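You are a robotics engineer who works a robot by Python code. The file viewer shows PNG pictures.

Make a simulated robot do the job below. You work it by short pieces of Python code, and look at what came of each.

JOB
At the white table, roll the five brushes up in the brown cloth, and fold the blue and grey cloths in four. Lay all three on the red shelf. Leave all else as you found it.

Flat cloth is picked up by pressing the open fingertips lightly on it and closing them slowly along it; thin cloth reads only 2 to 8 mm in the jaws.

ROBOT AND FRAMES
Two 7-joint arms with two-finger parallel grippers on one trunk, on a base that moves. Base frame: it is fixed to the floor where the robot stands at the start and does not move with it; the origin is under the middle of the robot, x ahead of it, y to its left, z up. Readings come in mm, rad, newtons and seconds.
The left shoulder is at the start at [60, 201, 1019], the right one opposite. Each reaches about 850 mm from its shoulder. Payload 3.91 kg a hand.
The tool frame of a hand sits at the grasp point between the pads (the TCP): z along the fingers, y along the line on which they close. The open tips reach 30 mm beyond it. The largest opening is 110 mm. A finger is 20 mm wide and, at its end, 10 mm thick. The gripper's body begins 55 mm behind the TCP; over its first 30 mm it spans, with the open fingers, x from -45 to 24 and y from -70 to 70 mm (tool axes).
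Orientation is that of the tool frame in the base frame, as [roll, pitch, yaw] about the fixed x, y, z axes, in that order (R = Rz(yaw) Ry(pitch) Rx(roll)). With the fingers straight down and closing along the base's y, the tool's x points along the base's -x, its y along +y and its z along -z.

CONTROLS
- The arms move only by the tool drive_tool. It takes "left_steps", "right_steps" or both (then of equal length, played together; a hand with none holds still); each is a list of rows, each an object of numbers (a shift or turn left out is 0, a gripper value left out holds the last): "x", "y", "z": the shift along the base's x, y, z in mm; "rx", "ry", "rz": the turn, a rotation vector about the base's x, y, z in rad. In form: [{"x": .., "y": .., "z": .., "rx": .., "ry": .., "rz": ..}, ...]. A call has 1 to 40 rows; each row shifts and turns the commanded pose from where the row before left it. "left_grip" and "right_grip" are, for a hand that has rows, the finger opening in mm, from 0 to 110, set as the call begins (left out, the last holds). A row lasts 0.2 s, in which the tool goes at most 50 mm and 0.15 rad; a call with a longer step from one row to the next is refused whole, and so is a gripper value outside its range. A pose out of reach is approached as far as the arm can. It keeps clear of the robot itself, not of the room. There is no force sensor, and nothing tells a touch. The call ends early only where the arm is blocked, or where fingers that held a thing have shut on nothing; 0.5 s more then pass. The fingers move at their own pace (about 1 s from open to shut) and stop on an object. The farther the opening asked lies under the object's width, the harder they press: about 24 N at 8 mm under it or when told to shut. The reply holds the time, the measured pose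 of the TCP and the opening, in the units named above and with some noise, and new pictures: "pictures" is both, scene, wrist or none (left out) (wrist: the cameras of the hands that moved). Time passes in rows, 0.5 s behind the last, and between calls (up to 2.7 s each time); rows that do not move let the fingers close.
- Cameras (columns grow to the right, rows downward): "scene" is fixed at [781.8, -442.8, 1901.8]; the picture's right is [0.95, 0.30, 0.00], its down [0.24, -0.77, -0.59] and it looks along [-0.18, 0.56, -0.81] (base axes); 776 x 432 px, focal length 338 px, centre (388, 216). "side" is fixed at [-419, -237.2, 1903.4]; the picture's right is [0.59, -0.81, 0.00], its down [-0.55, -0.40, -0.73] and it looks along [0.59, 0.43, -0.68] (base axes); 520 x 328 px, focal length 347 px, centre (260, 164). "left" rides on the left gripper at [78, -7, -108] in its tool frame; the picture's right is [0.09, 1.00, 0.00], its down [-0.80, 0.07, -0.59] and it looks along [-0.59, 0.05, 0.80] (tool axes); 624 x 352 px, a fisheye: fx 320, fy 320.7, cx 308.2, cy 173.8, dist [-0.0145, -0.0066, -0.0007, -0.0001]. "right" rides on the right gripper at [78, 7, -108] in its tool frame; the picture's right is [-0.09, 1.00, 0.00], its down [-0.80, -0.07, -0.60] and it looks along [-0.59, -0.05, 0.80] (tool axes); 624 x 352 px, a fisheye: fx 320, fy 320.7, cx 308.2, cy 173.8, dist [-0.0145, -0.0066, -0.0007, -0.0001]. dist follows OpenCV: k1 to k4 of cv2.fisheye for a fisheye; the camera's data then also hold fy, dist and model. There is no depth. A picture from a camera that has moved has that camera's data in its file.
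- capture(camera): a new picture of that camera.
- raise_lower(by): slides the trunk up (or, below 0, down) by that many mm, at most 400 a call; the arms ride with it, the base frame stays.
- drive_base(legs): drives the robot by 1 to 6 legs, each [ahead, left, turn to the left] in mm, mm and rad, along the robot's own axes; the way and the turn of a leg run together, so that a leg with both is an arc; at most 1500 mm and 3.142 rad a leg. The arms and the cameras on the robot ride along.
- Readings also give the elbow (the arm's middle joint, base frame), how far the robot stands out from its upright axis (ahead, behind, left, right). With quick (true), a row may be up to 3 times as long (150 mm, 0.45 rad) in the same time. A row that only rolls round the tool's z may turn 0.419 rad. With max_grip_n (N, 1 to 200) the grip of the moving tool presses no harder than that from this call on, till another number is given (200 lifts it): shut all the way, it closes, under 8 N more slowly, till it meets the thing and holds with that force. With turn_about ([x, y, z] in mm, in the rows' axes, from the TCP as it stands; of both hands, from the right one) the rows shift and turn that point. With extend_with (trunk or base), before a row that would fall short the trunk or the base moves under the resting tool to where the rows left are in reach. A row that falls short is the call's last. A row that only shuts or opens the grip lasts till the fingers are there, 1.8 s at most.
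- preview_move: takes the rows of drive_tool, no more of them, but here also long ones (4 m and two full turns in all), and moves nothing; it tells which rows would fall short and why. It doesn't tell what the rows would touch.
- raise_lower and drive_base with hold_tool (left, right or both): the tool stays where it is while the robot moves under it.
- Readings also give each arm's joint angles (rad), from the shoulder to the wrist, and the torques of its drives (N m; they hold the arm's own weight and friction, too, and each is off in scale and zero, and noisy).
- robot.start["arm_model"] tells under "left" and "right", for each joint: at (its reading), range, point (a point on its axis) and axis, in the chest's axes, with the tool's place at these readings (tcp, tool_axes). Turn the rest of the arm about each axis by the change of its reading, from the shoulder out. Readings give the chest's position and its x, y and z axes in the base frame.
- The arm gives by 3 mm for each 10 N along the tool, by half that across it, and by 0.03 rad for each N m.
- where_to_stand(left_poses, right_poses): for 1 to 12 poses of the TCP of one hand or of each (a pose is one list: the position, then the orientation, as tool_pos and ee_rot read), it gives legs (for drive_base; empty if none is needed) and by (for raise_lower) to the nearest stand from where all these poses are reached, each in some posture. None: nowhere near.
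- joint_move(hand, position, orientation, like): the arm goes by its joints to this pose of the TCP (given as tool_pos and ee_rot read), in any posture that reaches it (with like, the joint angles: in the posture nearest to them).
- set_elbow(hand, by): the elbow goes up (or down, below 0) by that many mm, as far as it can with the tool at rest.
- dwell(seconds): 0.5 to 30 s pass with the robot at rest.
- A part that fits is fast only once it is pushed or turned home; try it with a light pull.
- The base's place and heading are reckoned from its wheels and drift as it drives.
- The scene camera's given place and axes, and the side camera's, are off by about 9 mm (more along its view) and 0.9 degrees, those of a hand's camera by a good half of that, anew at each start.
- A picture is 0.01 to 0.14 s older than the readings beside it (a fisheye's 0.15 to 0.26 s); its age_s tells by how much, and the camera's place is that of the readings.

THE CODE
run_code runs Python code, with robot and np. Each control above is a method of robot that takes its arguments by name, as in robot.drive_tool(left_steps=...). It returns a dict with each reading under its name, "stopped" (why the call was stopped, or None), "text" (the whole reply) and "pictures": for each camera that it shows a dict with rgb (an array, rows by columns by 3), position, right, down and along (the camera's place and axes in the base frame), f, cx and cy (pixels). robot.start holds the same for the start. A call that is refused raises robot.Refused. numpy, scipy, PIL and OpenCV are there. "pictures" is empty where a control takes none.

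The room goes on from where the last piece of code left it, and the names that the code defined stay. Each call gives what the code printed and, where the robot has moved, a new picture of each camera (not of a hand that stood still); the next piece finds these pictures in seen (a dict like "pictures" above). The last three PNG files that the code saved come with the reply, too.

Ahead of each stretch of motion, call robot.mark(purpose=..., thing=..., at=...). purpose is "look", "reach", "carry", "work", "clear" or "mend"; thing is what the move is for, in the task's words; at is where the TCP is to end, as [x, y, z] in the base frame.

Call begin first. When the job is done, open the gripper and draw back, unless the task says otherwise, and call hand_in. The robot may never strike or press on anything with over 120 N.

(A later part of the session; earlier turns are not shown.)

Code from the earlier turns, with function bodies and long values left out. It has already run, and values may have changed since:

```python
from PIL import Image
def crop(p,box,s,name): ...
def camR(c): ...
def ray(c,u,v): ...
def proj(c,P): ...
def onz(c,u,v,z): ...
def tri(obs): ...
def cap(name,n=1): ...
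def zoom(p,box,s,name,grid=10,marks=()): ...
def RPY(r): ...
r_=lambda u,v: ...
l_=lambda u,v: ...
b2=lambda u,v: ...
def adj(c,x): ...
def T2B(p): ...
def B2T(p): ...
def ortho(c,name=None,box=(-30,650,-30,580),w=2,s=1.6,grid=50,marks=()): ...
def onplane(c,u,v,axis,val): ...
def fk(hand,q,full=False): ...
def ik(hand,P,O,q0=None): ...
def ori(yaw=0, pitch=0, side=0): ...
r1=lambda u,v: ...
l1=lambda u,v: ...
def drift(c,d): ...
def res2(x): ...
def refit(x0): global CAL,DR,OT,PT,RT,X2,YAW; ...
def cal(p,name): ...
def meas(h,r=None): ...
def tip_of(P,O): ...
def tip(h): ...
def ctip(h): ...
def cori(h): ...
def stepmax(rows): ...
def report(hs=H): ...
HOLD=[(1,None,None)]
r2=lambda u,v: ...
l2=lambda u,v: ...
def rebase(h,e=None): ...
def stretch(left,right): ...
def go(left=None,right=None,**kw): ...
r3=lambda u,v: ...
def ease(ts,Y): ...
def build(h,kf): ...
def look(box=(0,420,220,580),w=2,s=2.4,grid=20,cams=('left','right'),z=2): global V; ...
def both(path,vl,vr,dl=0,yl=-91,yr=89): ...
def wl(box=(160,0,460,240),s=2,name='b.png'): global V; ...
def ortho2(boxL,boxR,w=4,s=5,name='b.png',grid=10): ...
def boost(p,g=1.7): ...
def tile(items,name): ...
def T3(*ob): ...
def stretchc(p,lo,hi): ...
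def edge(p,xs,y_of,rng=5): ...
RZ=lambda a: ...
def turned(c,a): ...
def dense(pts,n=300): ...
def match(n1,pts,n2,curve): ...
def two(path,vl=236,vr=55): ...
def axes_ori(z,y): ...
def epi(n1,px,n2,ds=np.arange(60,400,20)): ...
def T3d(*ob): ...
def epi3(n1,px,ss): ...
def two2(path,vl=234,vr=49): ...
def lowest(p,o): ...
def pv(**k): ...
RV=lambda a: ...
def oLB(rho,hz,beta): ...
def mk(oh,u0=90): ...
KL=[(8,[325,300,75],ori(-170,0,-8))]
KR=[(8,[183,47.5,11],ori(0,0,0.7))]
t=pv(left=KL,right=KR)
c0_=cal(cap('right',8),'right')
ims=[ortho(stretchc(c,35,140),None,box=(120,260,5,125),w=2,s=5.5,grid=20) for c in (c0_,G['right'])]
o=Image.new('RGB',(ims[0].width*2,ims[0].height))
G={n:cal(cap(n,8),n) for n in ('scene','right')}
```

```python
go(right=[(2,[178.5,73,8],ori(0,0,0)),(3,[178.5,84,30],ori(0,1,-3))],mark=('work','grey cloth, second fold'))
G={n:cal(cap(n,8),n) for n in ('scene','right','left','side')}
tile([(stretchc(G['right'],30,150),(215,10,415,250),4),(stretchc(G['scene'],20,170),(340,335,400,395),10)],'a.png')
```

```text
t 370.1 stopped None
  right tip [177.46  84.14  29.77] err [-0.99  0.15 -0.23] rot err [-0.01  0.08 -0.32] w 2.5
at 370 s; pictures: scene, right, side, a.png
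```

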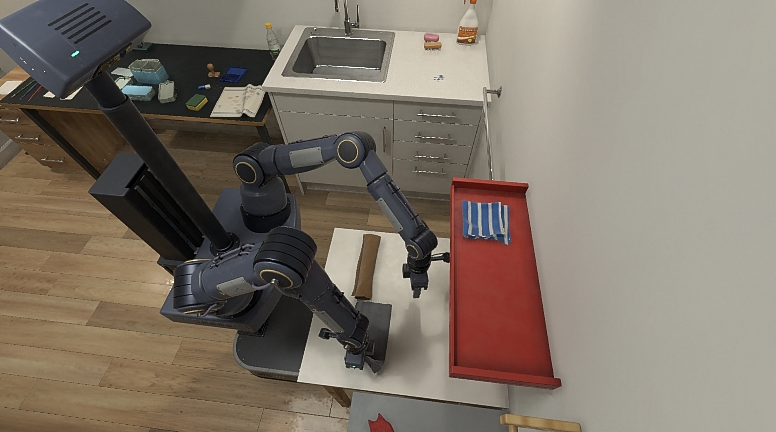

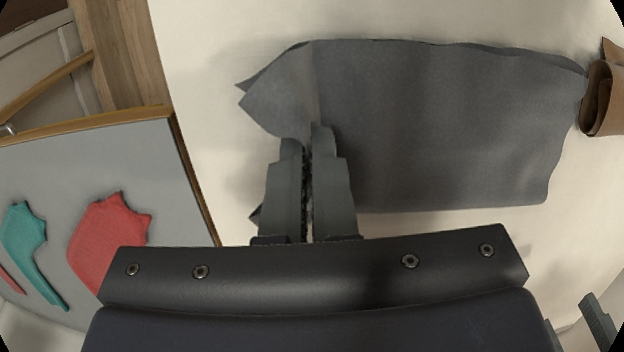

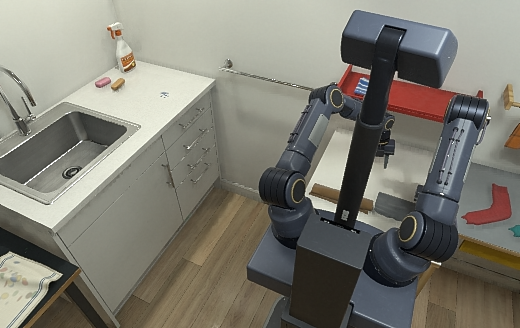

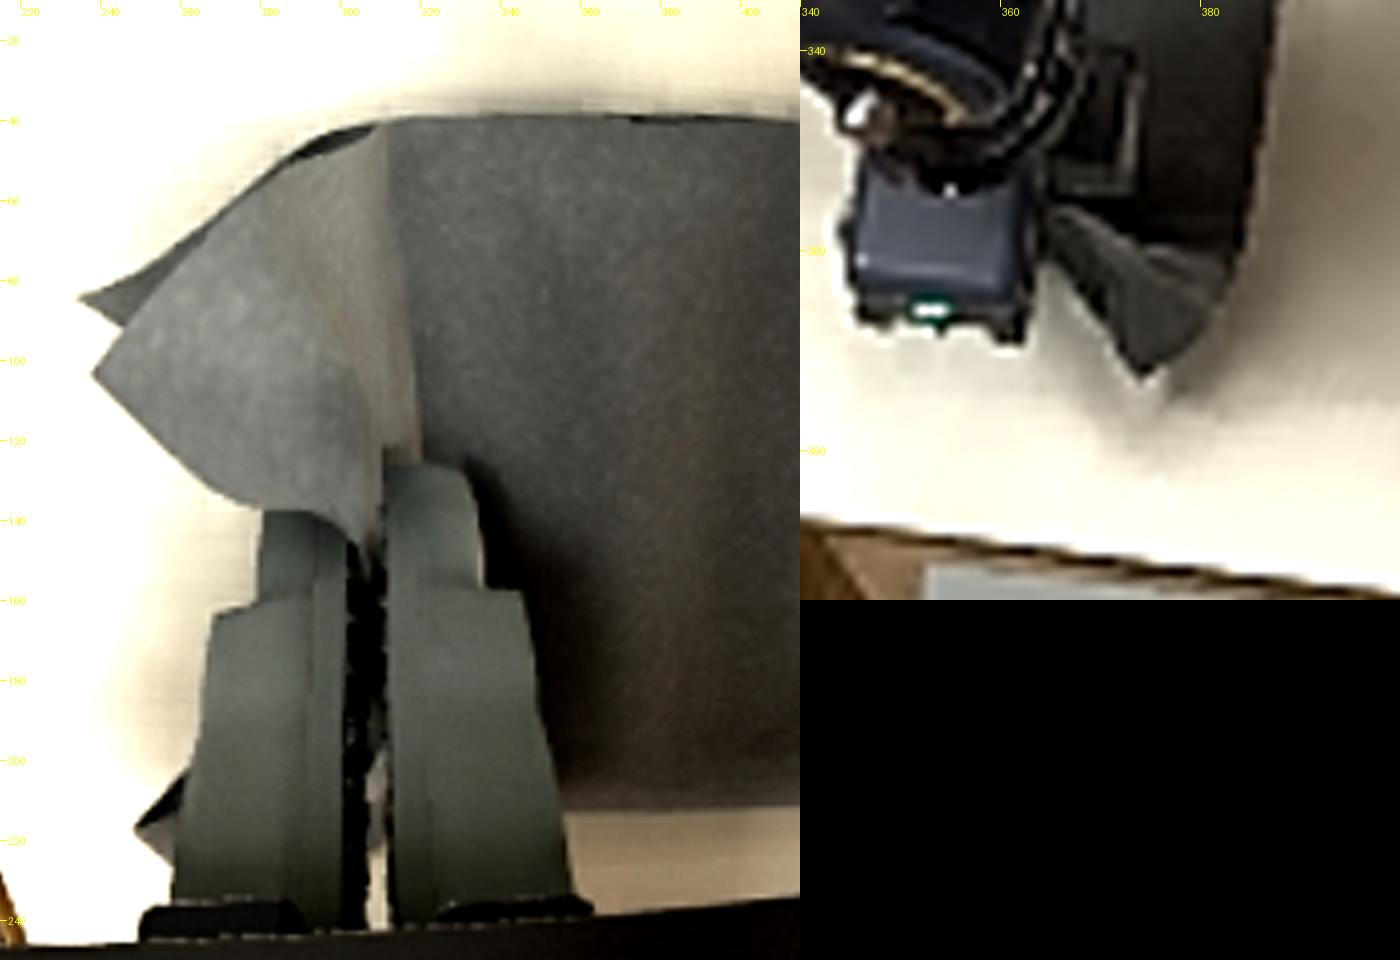

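```python
KR=[(3,[179.5,110,56],ori(0,2,-9)),(3,[180,147,63],ori(0,2,-19)),(3,[181,179,52],ori(0,2,-29))]
go(right=KR,mark=('work','grey cloth, second fold'))
G={n:cal(cap(n,6),n) for n in ('scene','right','left','side')}
ims=[ortho(G[n],None,box=(90,290,80,300),w=2,s=3.2,grid=25) for n in ('right','scene')]
o=Image.new('RGB',(ims[0].width*2,ims[0].height))
for i,im in enumerate(ims): o.paste(im,(i*im.width,0))
o.save('a.png')
```

```text
t 373.0 stopped None
  right tip [180.34 178.57  50.62] err [-0.67 -0.4  -1.4 ] rot err [-0.07 -0.03 -0.04] w 2.5
at 373 s; pictures: scene, right, side, a.png
```

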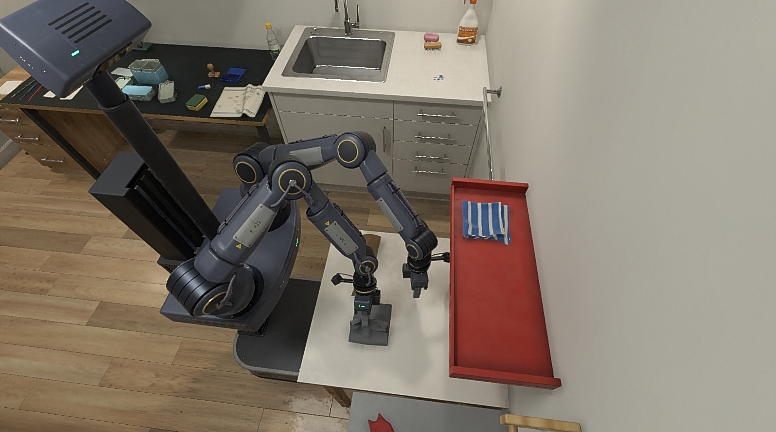

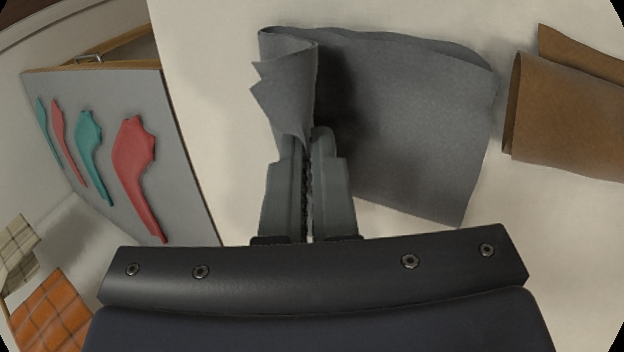

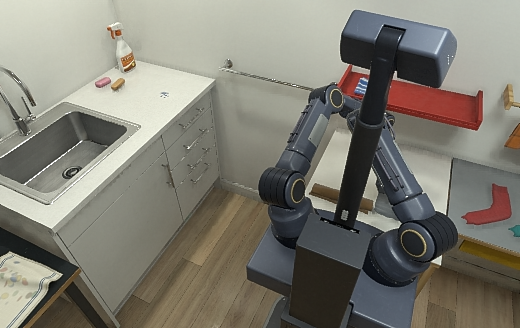

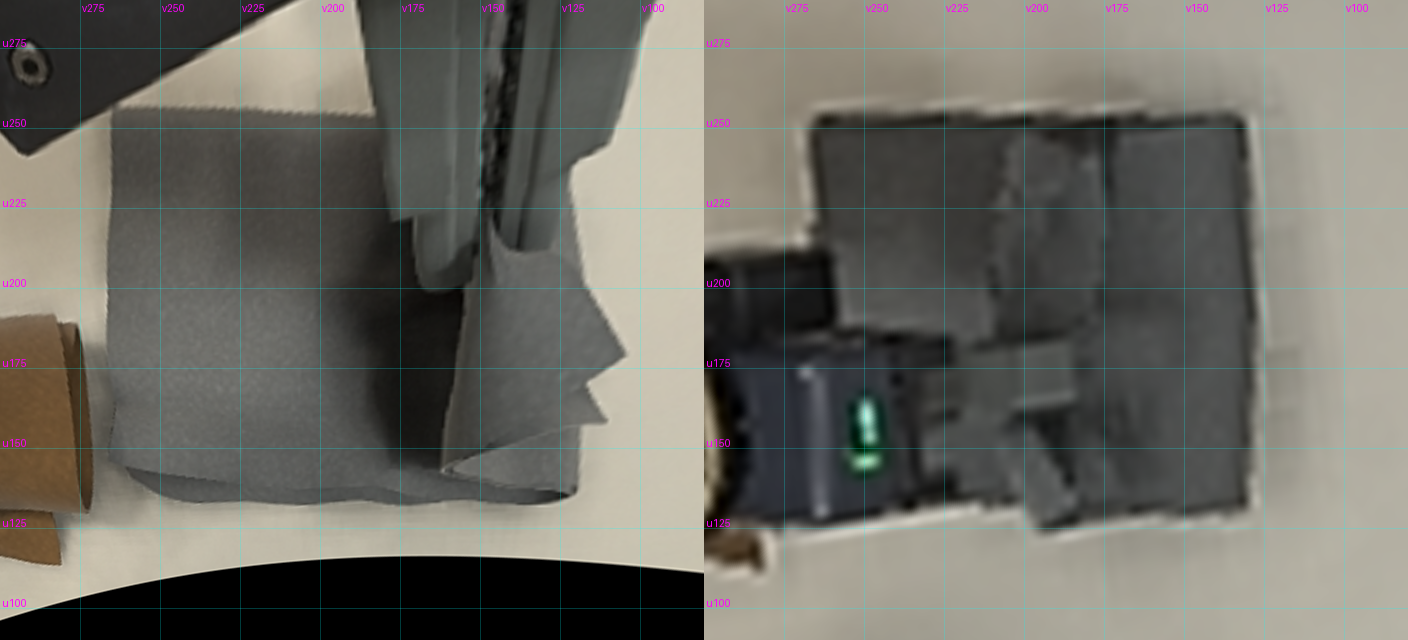

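```python
go(right=[(2,[181.5,199,37],ori(0,2,-35)),(2,[182,214,20],ori(0,2,-38))],mark=('work','grey cloth, second fold'))
G={n:cal(cap(n,6),n) for n in ('scene','right','left','side')}
ims=[ortho(G[n],None,box=(90,290,80,300),w=2,s=3.2,grid=25) for n in ('right','scene')]
o=Image.new('RGB',(ims[0].width*2,ims[0].height))
for i,im in enumerate(ims): o.paste(im,(i*im.width,0))
o.save('a.png')
```

```text
t 375.0 stopped None
  right tip [182.09 213.47  19.3 ] err [ 0.06 -0.41 -0.8 ] rot err [-0.29 -0.15 -0.08] w 2.4
at 375 s; pictures: scene, right, side, a.png
```

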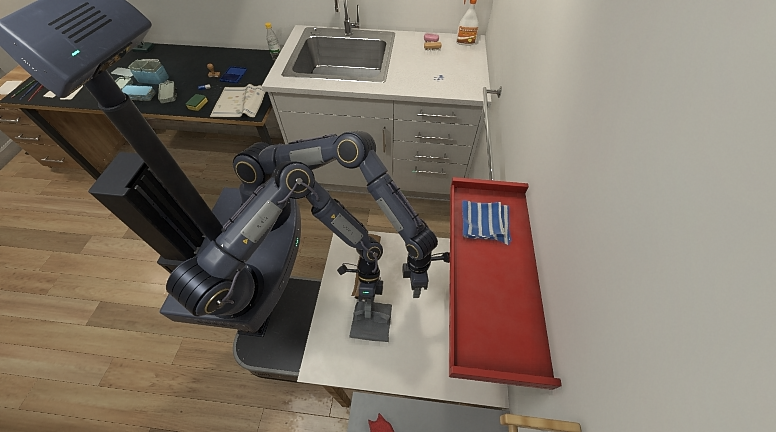

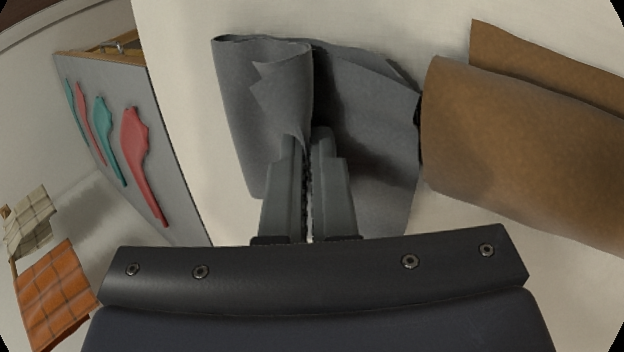

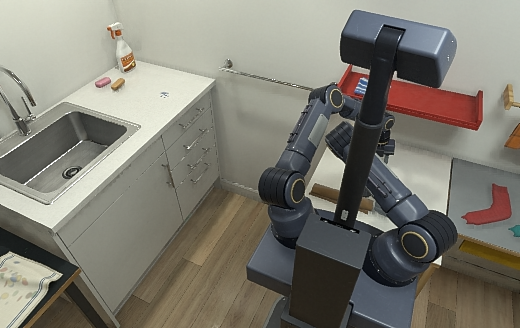

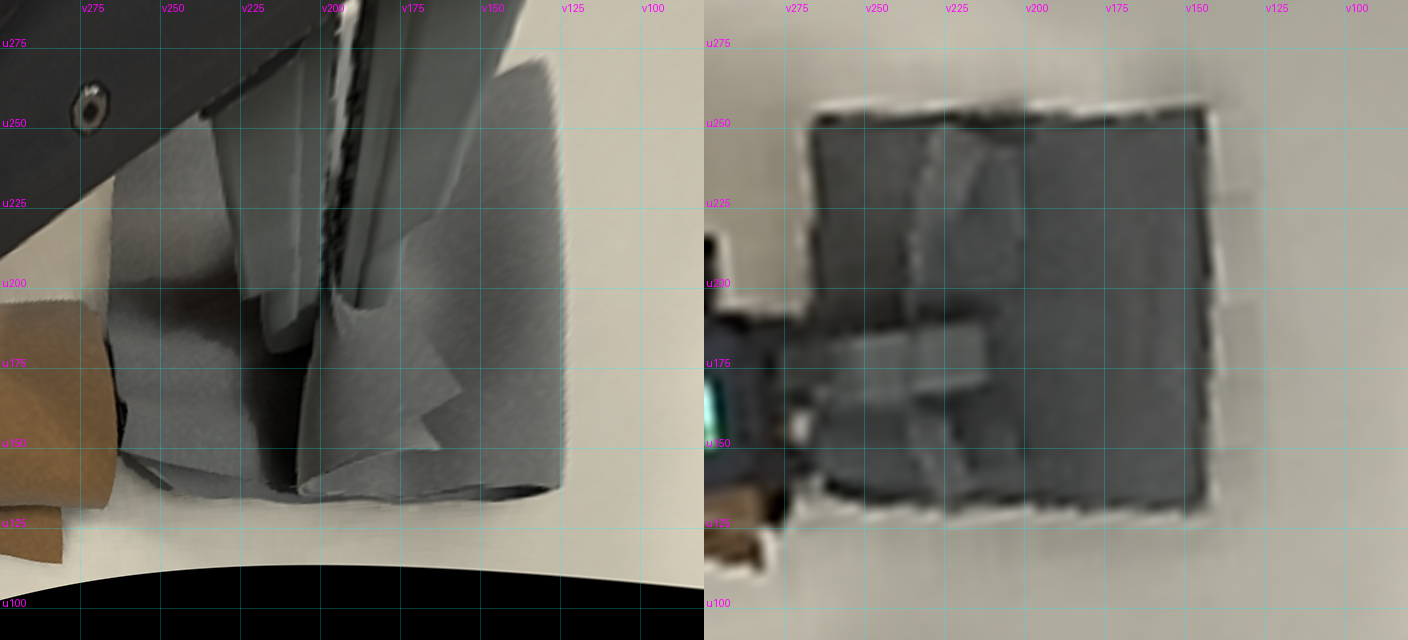

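```python
go(right=HOLD,rg=16,max_grip_n=200,mark=('clear','grey cloth'),quiet=True)
go(right=[(3,[182,237,38],ori(0,2,-34)),(2,[181,243,58],ori(0,3,-24)),(4,[165,190,62],ori(0,8,-5))],rg=16)
G={n:cal(cap(n,8),n) for n in ('scene','right','left','side')}
ims=[ortho(stretchc(G[n],20,190),None,box=(100,280,110,290),w=3,s=4,grid=25) for n in ('right','scene')]
o=Image.new('RGB',(ims[0].width*2,ims[0].height))
for i,im in enumerate(ims): o.paste(im,(i*im.width,0))
o.save('a.png')
```

```text
t 377.9 stopped None
  right tip [165.38 188.98  61.85] err [ 0.32 -0.94 -0.17] rot err [-0.14 -0.11 -0.08] w 16.3
at 378 s; pictures: scene, right, side, a.png
```

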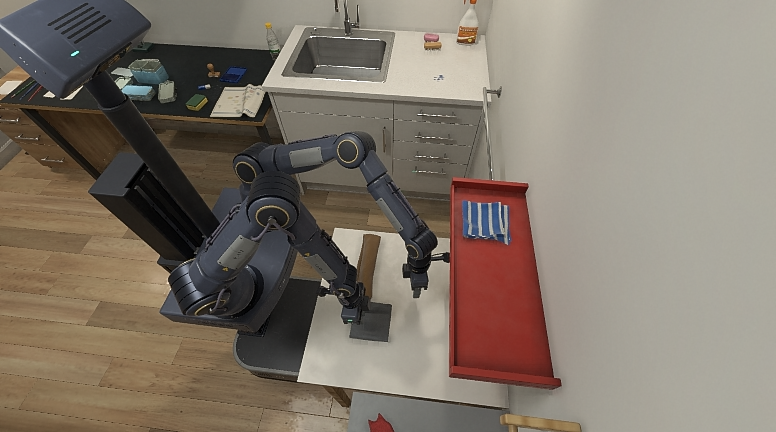

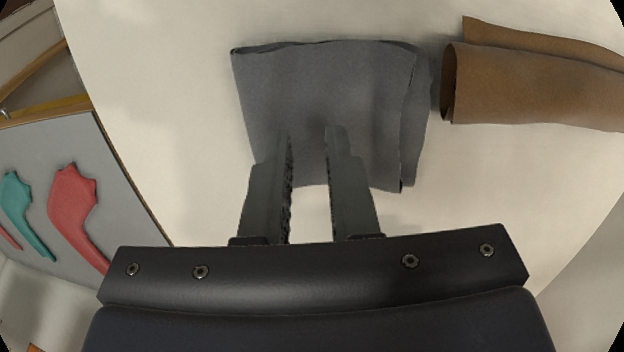

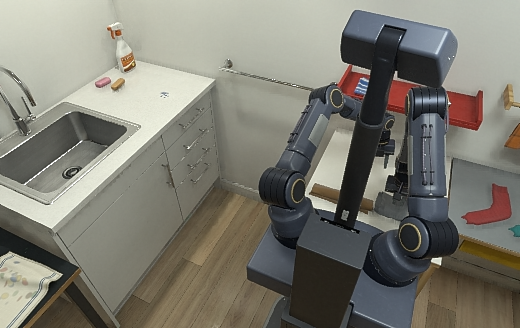

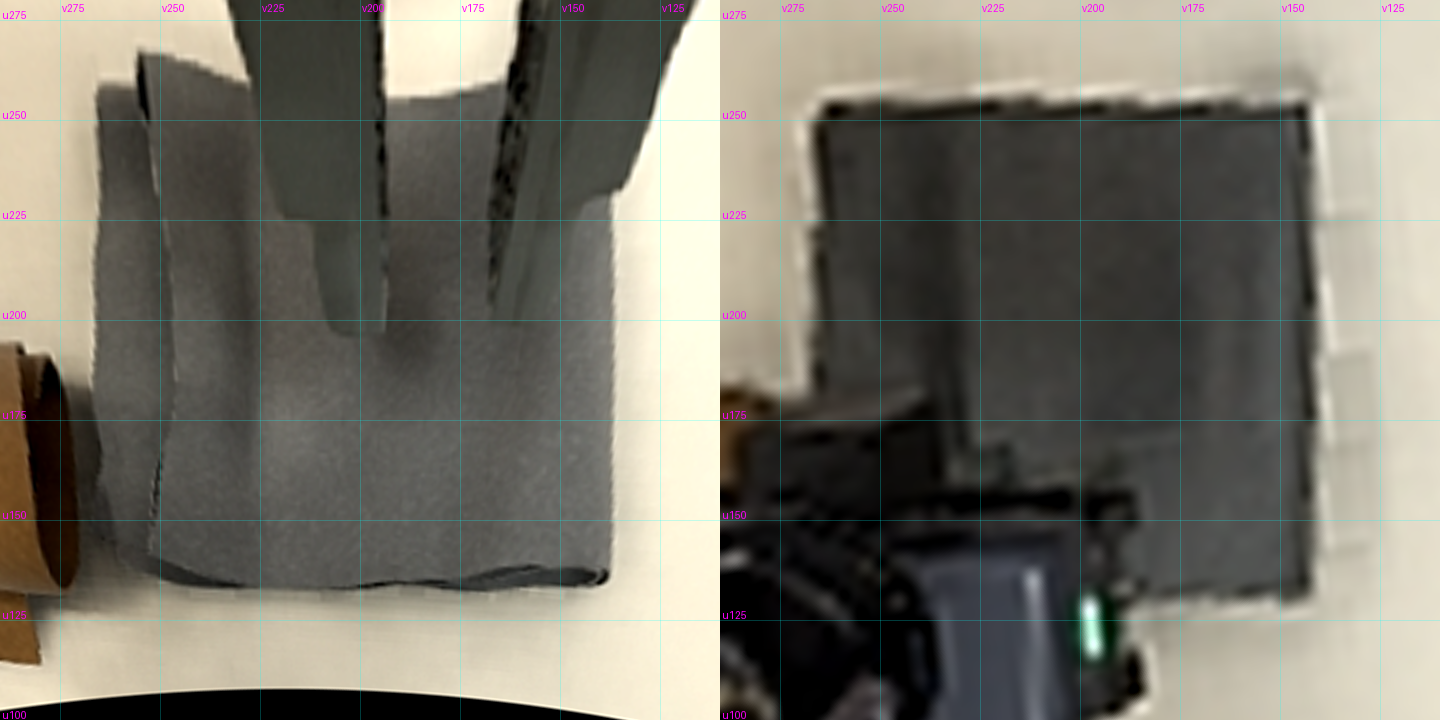

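```python
tl_=11
oLp=ori(180,-tl_,2.5); oRp=ori(0,tl_,2.5)
print(np.round(oLp,2)); print(np.round(oRp,2))
KL=[(5,[240,170,40],oLp),(3,[234,158.5,16],oLp)]; KR=[(5,[153,163,36],oRp),(3,[153,158.5,16],oRp)]
print(pv(left=KL,right=KR))
def pair(n,c,yaw,pitch,d=81,t=tl_):
    R=RV(pitch)@RZ(yaw); c=np.array(c,float); e=R@np.array([d/2,0,0])
    return (n,c+e,R@ori(180,-t,0)),(n,c-e,R@ori(0,t,0))
def pairs(lst):
    z=[pair(*a) for a in lst]; return [k[0] for k in z],[k[1] for k in z]
C=[(3,[193.5,185,30],0,0),(4,[200,200,130],10,0),(8,[250,250,330],75,22),(5,[350,260,440],90,48),(5,[560,260,435],90,60),(3,[570,260,405],90,58),(5,[520,260,340],90,42)]
a,b=pairs(C)
print(pv(left=KL+a[:5],right=KR+b[:5]))
print(pv(left=KL+[(12,)+a[3][1:]]+a[4:],right=KR+[(12,)+b[3][1:]]+b[4:]))
```

```text
[[ 0.98 -0.   -0.19]
 [ 0.01 -1.    0.04]
 [-0.19 -0.04 -0.98]]
[[-0.98  0.    0.19]
 [ 0.01  1.    0.04]
 [-0.19  0.04 -0.98]]
every row is in reach
every row is in reach
every row is in reach
at 378 s; pictures: scene, side
```

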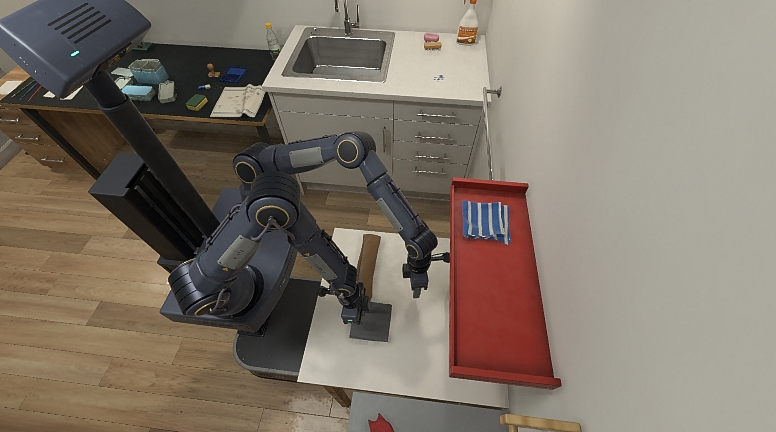

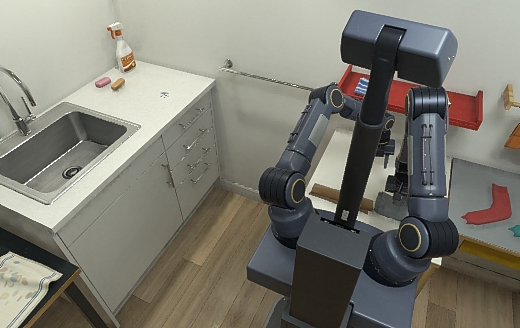

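```python
go(left=KL,right=KR,lg=48,rg=48,mark=('reach','folded grey cloth','right'))
G={n:cal(cap(n,8),n) for n in ('scene','right','left','side')}
ims=[ortho(stretchc(G[n],20,190),None,box=(110,280,110,280),w=4,s=4.2,grid=10) for n in ('right','left')]
o=Image.new('RGB',(ims[0].width*2,ims[0].height))
for i,im in enumerate(ims): o.paste(im,(i*im.width,0))
o.save('a.png')
```

```text
t 380.7 stopped None
  left tip [234.41 157.4   16.51] err [ 0.42 -1.06  0.51] rot err [-0.05  0.01  0.19] w 48.9
  right tip [153.06 157.98  15.83] err [-0.09 -0.41 -0.19] rot err [-0.16 -0.3  -0.22] w 48.4
at 381 s; pictures: scene, right, left, side, a.png
```

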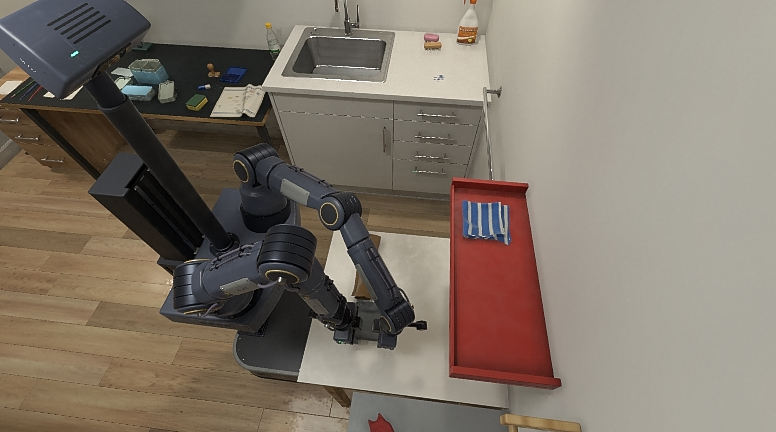

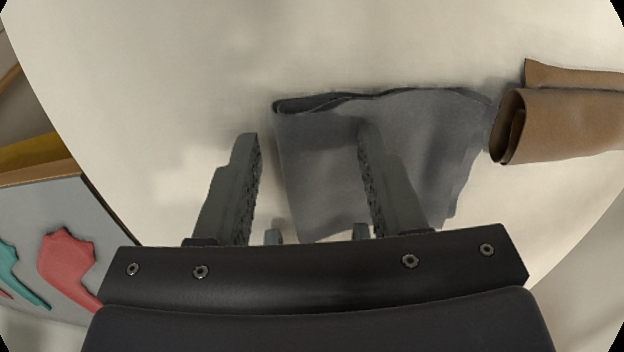

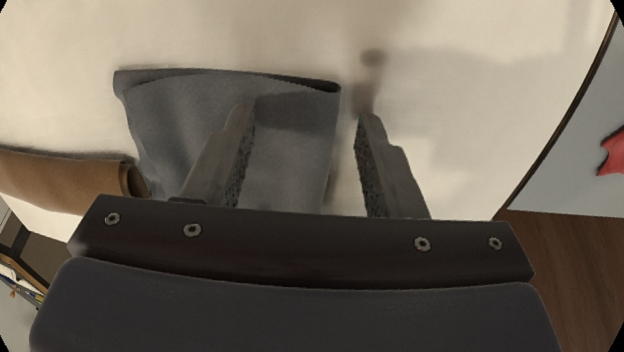

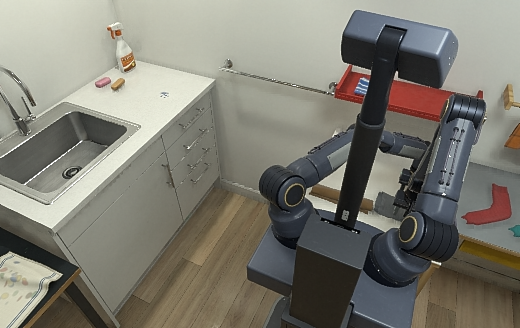

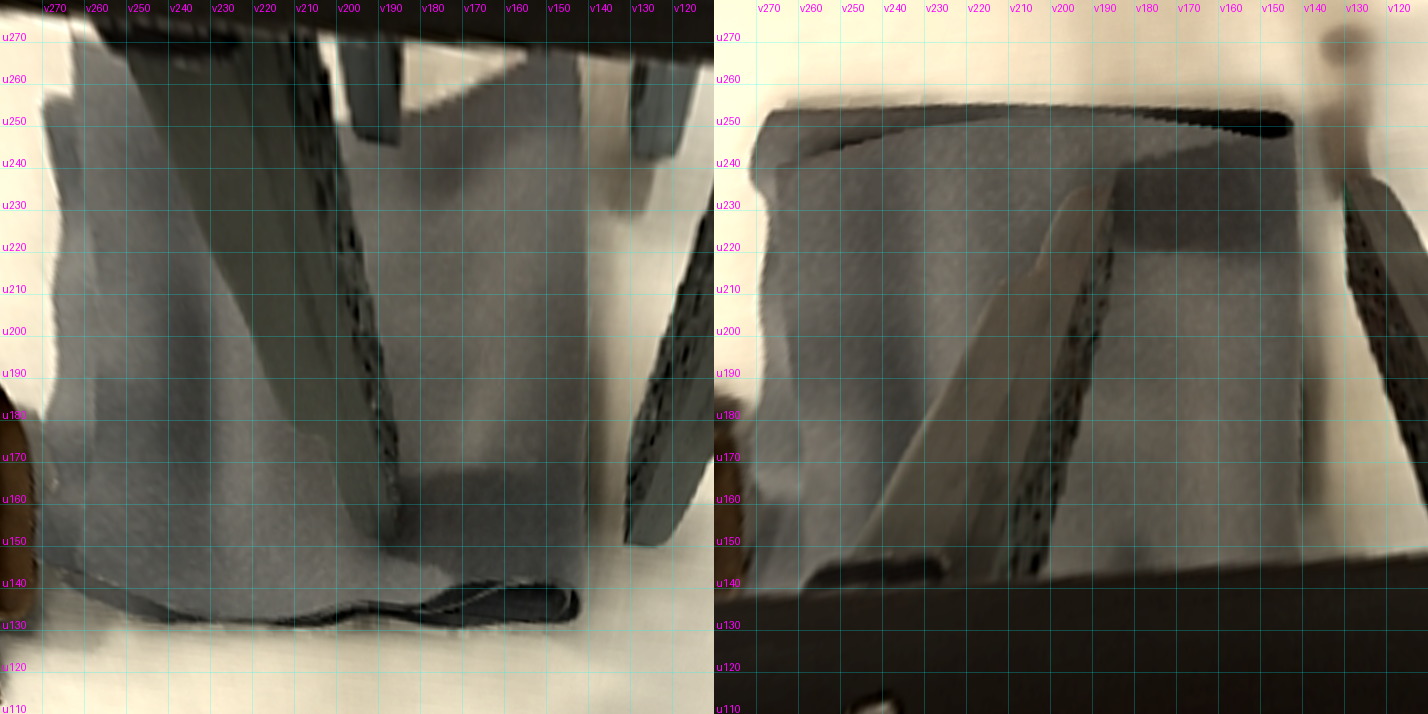

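```python
go(left=[(2,[234,159.5,7],None),(2,[234,159.5,2.2],None)],right=[(2,[153,159,7],None),(2,[153,159,2.8],None)],mark=('reach','folded grey cloth','right'))
go(left=[(5,[234,181,1.8],None),(1,None,None)],right=[(5,[153,180.5,2.4],None),(1,None,None)],lg=0,rg=0,max_grip_n=20,mark=('reach','folded grey cloth','right'))
G={n:cal(cap(n,8),n) for n in ('scene','right','left','side')}
tile([(stretchc(G['right'],20,150),(240,50,430,240),3.8),(stretchc(G['left'],20,150),(190,30,380,220),3.8)],'a.png')
```

```text
t 381.8 stopped None
  left tip [234.64 158.71   5.09] err [ 0.59 -0.67  2.91] rot err [-0.22 -0.11  0.11] w 48.8
  right tip [152.61 158.6    6.05] err [-0.6  -0.41  3.21] rot err [ 0.06 -0.41 -0.23] w 48.3
t 383.6 stopped None
  left tip [235.19 179.28   5.59] err [ 1.14 -1.48  3.81] rot err [-0.44 -0.11  0.15] w 10.3
  right tip [154.16 179.26   6.93] err [ 1.06 -1.23  4.51] rot err [ 0.06 -0.18 -0.35] w 3.8
at 384 s; pictures: scene, right, left, side, a.png
```

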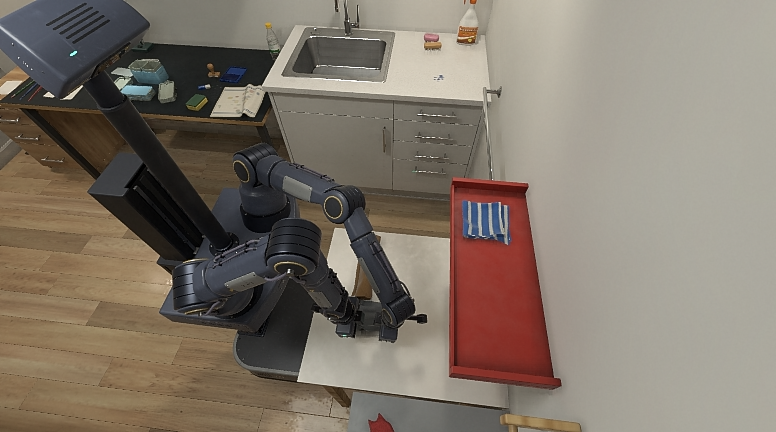

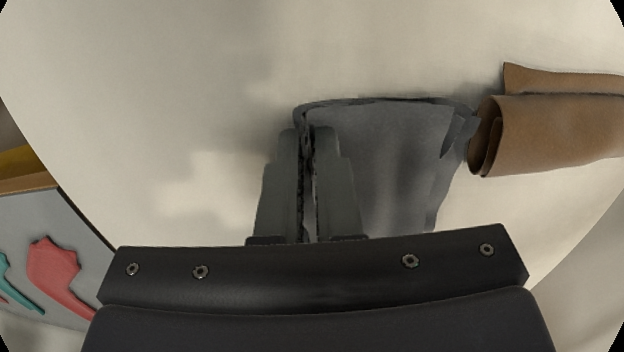

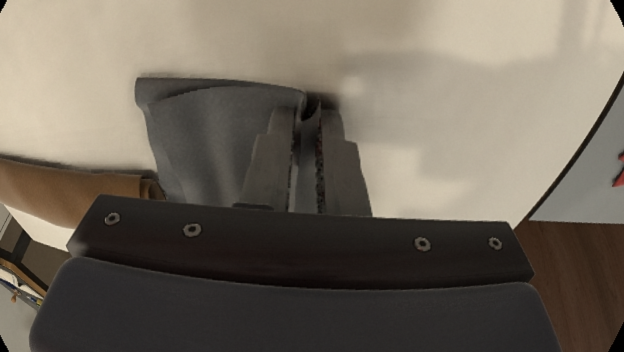

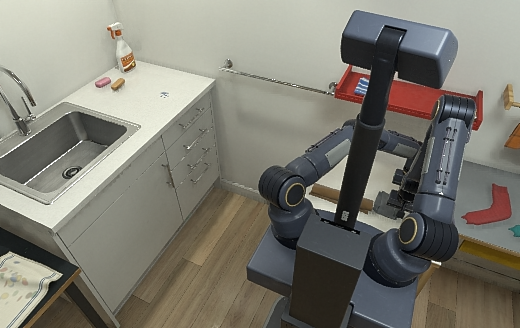

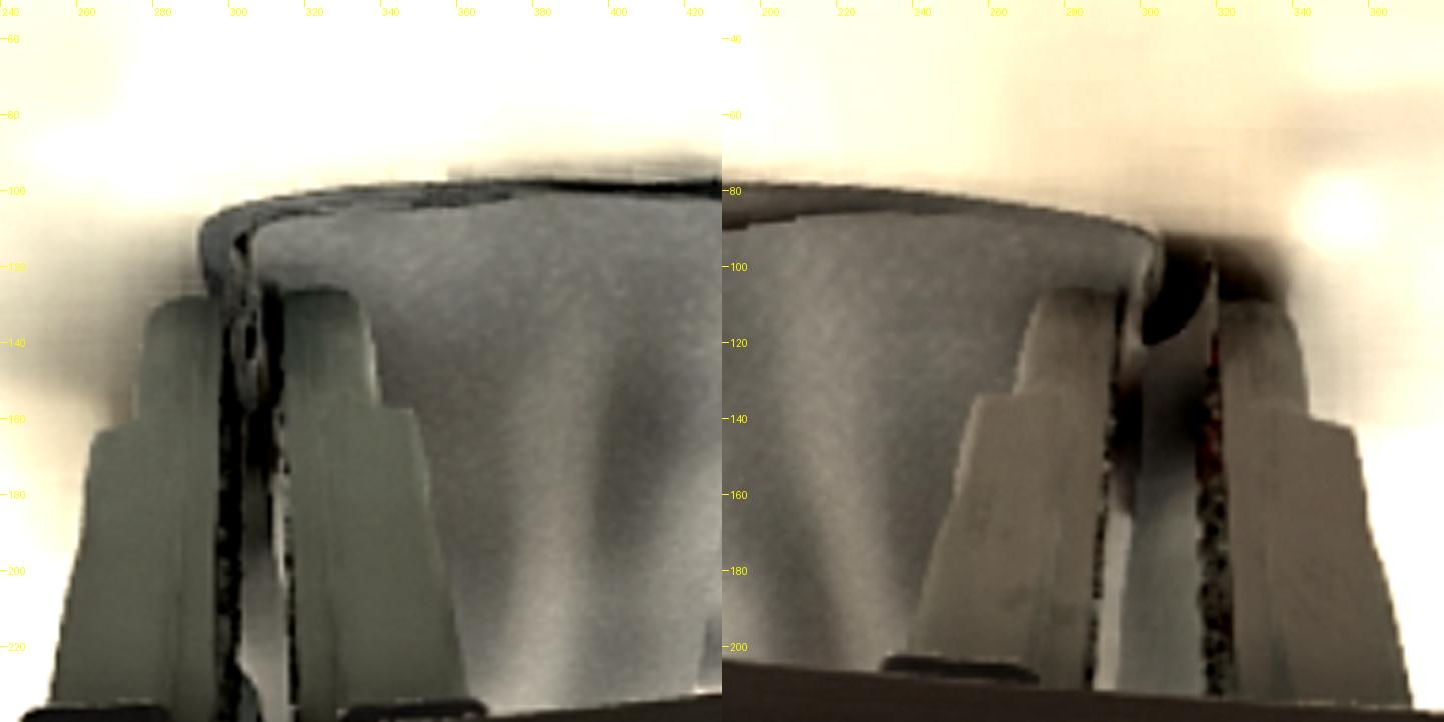

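```python
go(left=[(4,[234,182.5,1.8],None)],right=[(4,None,None)],lg=0,rg=0,max_grip_n=200,mark=('reach','folded grey cloth','right'))
a,b=pairs([(2,[193.5,183,10],0,0),(4,[193.5,192,36],0,0)])
go(left=a,right=b,mark=('carry','folded grey cloth','right'))
G={n:cal(cap(n,8),n) for n in ('scene','right','left','side')}
tile([(stretchc(G['right'],20,150),(240,50,470,240),3.2),(stretchc(G['left'],20,150),(150,30,380,220),3.2)],'a.png')
```

```text
t 384.6 stopped None
  left tip [235.23 179.93   5.68] err [ 1.18 -2.27  3.91] rot err [-0.55 -0.11  0.18] w 10.2
  right tip [154.05 179.18   6.95] err [ 0.84 -1.29  4.51] rot err [-0.05 -0.41  0.03] w 3.8
t 386.9 stopped None
  left tip [234.16 190.51  35.47] err [ 0.11 -1.53 -0.52] rot err [ 0.09 -0.11  0.14] w 4.6
  right tip [153.08 191.28  35.99] err [ 0.03 -0.76 -0.02] rot err [ 0.09 -0.12 -0.02] w 3.1
at 387 s; pictures: scene, right, left, side, a.png
```

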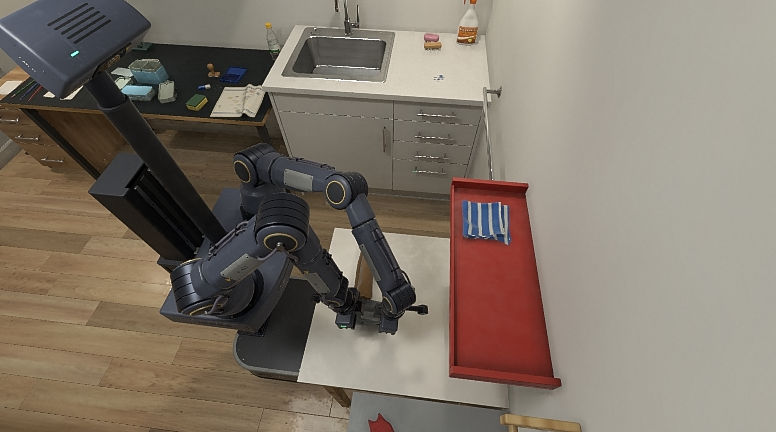

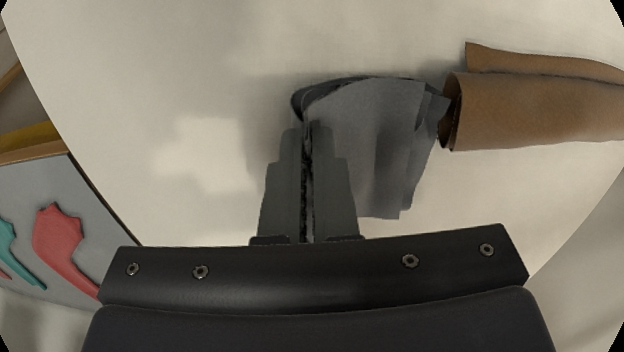

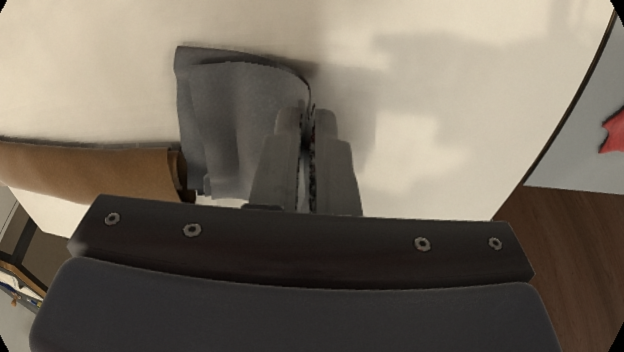

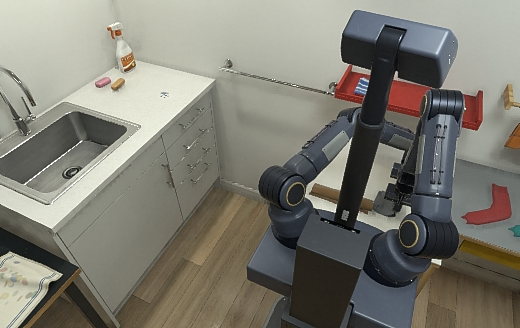

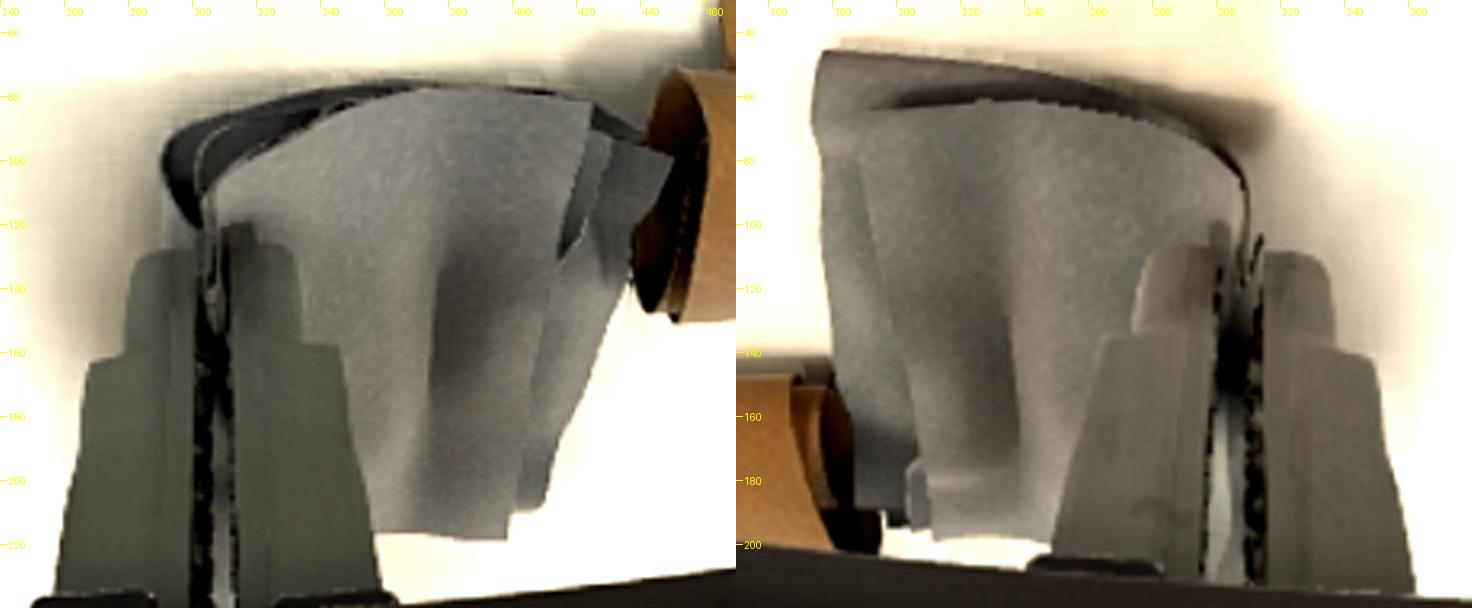

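```python
a,b=pairs([(4,[196,200,125],8,0),(8,[245,245,330],72,20),(5,[345,260,452],90,46),(6,[545,260,448],90,60),(2,[545,260,448],90,60)])
t=pv(left=a,right=b); print(t)
if 'every row' in t:
    go(left=a,right=b,mark=('carry','folded grey cloth','right'))
```

```text
every row is in reach
t 392.5 stopped None
  left tip [545.49 299.78 447.36] err [ 0.44 -0.78 -0.7 ] rot err [ 0.06 -0.15  0.11] w 4.3
  right tip [545.33 218.85 447.34] err [ 0.4 -0.8 -0.6] rot err [0.11 0.17 0.28] w 3.0
at 393 s; pictures: scene, right, left, side
```

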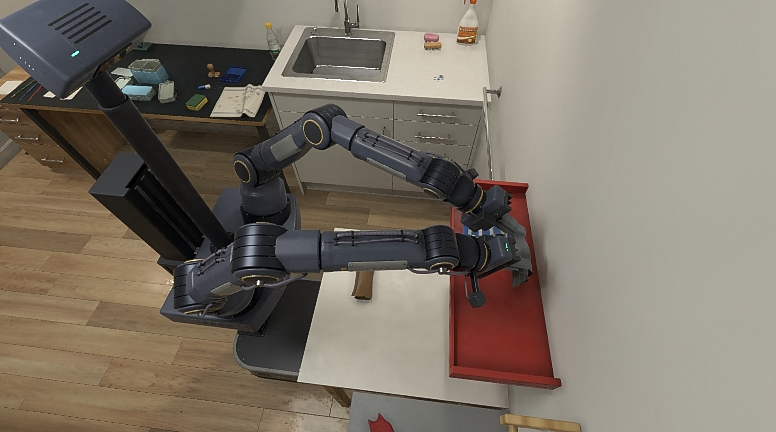

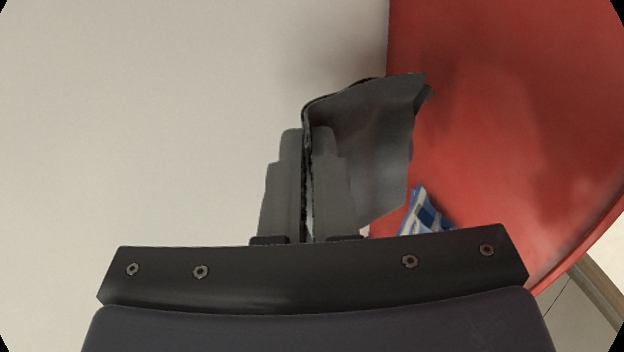

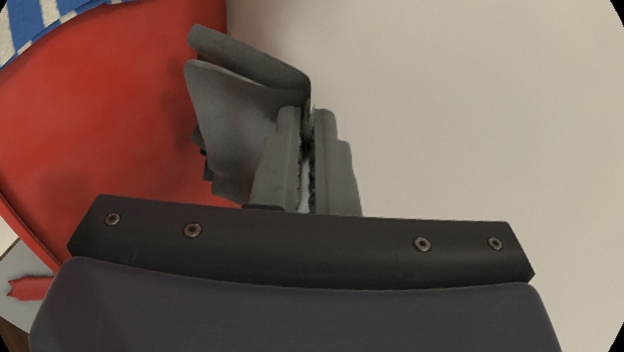

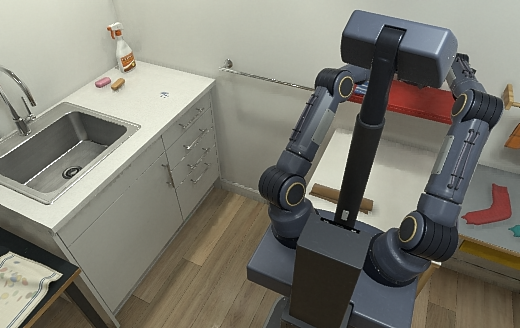

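```python
G={n:cal(cap(n,8),n) for n in ('scene','right','left','side')}
tile([(stretchc(G['right'],10,170),(150,0,470,240),2.3),(stretchc(G['left'],10,170),(150,0,470,240),2.3)],'a.png')
tile([(G['scene'],(450,220,545,320),8),(G['side'],(370,45,450,125),8)],'b.png')
```

```text
at 393 s; pictures: a.png, b.png
```

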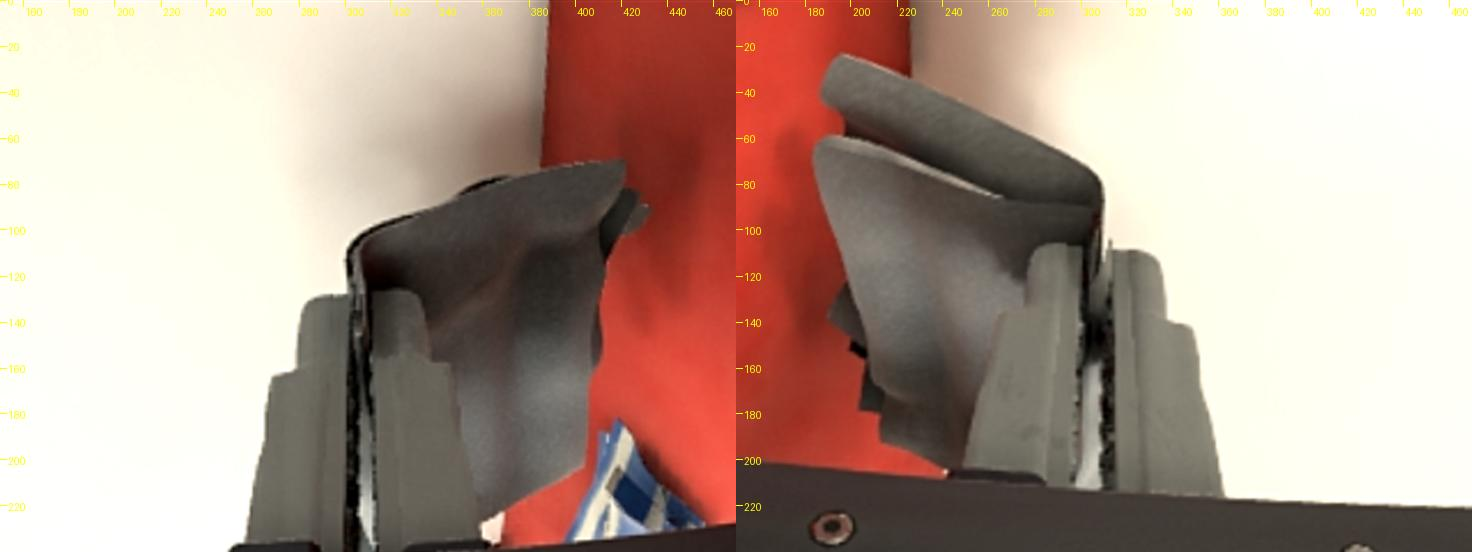

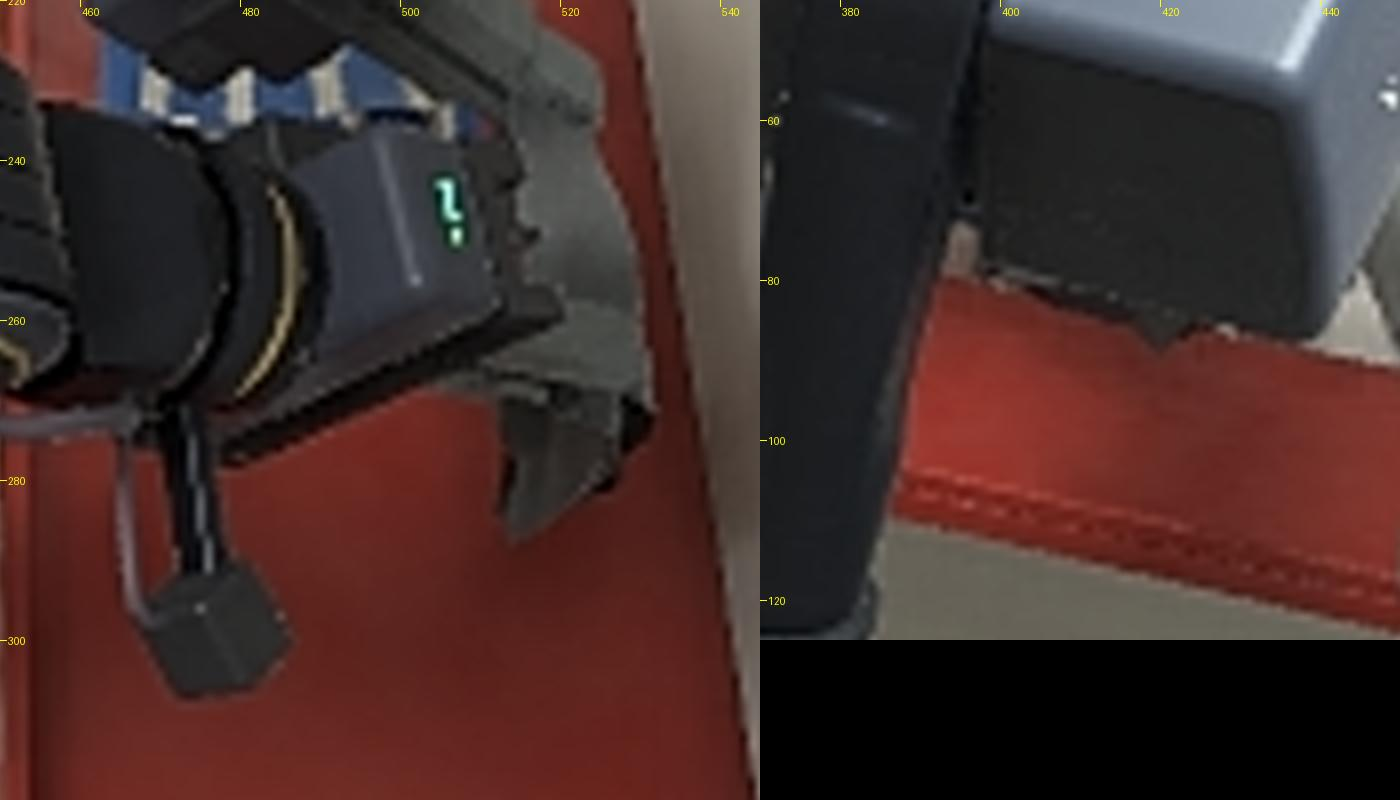

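```python
T3(('right',422,71),('scene',514,288))
T3(('right',422,71),('side',420,88.5))
T3(('right',422,71),('left',213,191))
T3(('right',432,89),('left',204,178))
T3(('right',404,203),('left',185,62))
T3(('right',404,203),('left',187,70))
T3(('right',410,158),('left',190,138))
T3(('right',405,150),('left',207,150))
for px in [(195,24),(187,42)]:
    for w in (345,355,365): print(px,onplane(G['left'],*px,2,w))
print([round(onplane(G['right'],x,y,2,322)[0]) for x,y in [(388,5),(386,50),(369,230)]],[round(onplane(G['left'],x,y,2,322)[0]) for x,y in [(226,5),(227,25)]])
```

```text
(('right', 422, 71), ('scene', 514, 288)) [542.93 199.98 368.97] [0.8, 0.8]
(('right', 422, 71), ('side', 420, 88.5)) [576.29 230.5  328.2 ] [1.8, 1.8]
(('right', 422, 71), ('left', 213, 191)) [542.72 200.1  370.66] [1.0, 1.0]
(('right', 432, 89), ('left', 204, 178)) [540.11 213.03 363.89] [2.4, 2.4]
(('right', 404, 203), ('left', 185, 62)) [537.16 316.26 371.32] [2.1, 2.1]
(('right', 404, 203), ('left', 187, 70)) [535.57 312.49 373.86] [2.3, 2.3]
(('right', 410, 158), ('left', 190, 138)) [534.78 263.6  372.91] [2.0, 2.0]
(('right', 405, 150), ('left', 207, 150)) [537.93 253.74 380.19] [0.6, 0.6]
(195, 24) [571.83 323.15 345.  ]
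(195, 24) [563.56 327.72 355.  ]
(195, 24) [555.3 332.3 365. ]
(187, 42) [563.43 313.06 345.  ]
(187, 42) [555.69 318.27 355.  ]
(187, 42) [547.95 323.47 365.  ]
[621, 621, 620] [625, 626]
at 393 s; pictures: none, as the robot has not moved
```

```python
a,b=pairs([(4,[599,260,424],90,68),(3,[586,260,404],90,63),(3,[563,260,387],90,56)])
a2,b2=pairs([(3,[540,260,364],90,48),(3,[518,260,341],90,42)])
t=pv(left=a+a2,right=b+b2); print(t)
if 'every row' in t:
    go(left=a,right=b,mark=('carry','folded grey cloth','right'))
    G={n:cal(cap(n,6),n) for n in ('scene','right','left','side')}
    tile([(stretchc(G['right'],10,170),(220,20,470,240),2.9),(stretchc(G['left'],10,170),(140,0,390,220),2.9)],'a.png')
```

```text
every row is in reach
t 395.8 stopped None
  left tip [563.93 299.61 385.79] err [ 0.88 -1.   -1.24] rot err [ 0.21 -0.13  0.1 ] w 4.3
  right tip [563.63 219.4  387.11] err [ 0.61 -0.15  0.06] rot err [ 0.3  -0.05 -0.09] w 3.0
at 396 s; pictures: scene, right, left, side, a.png
```

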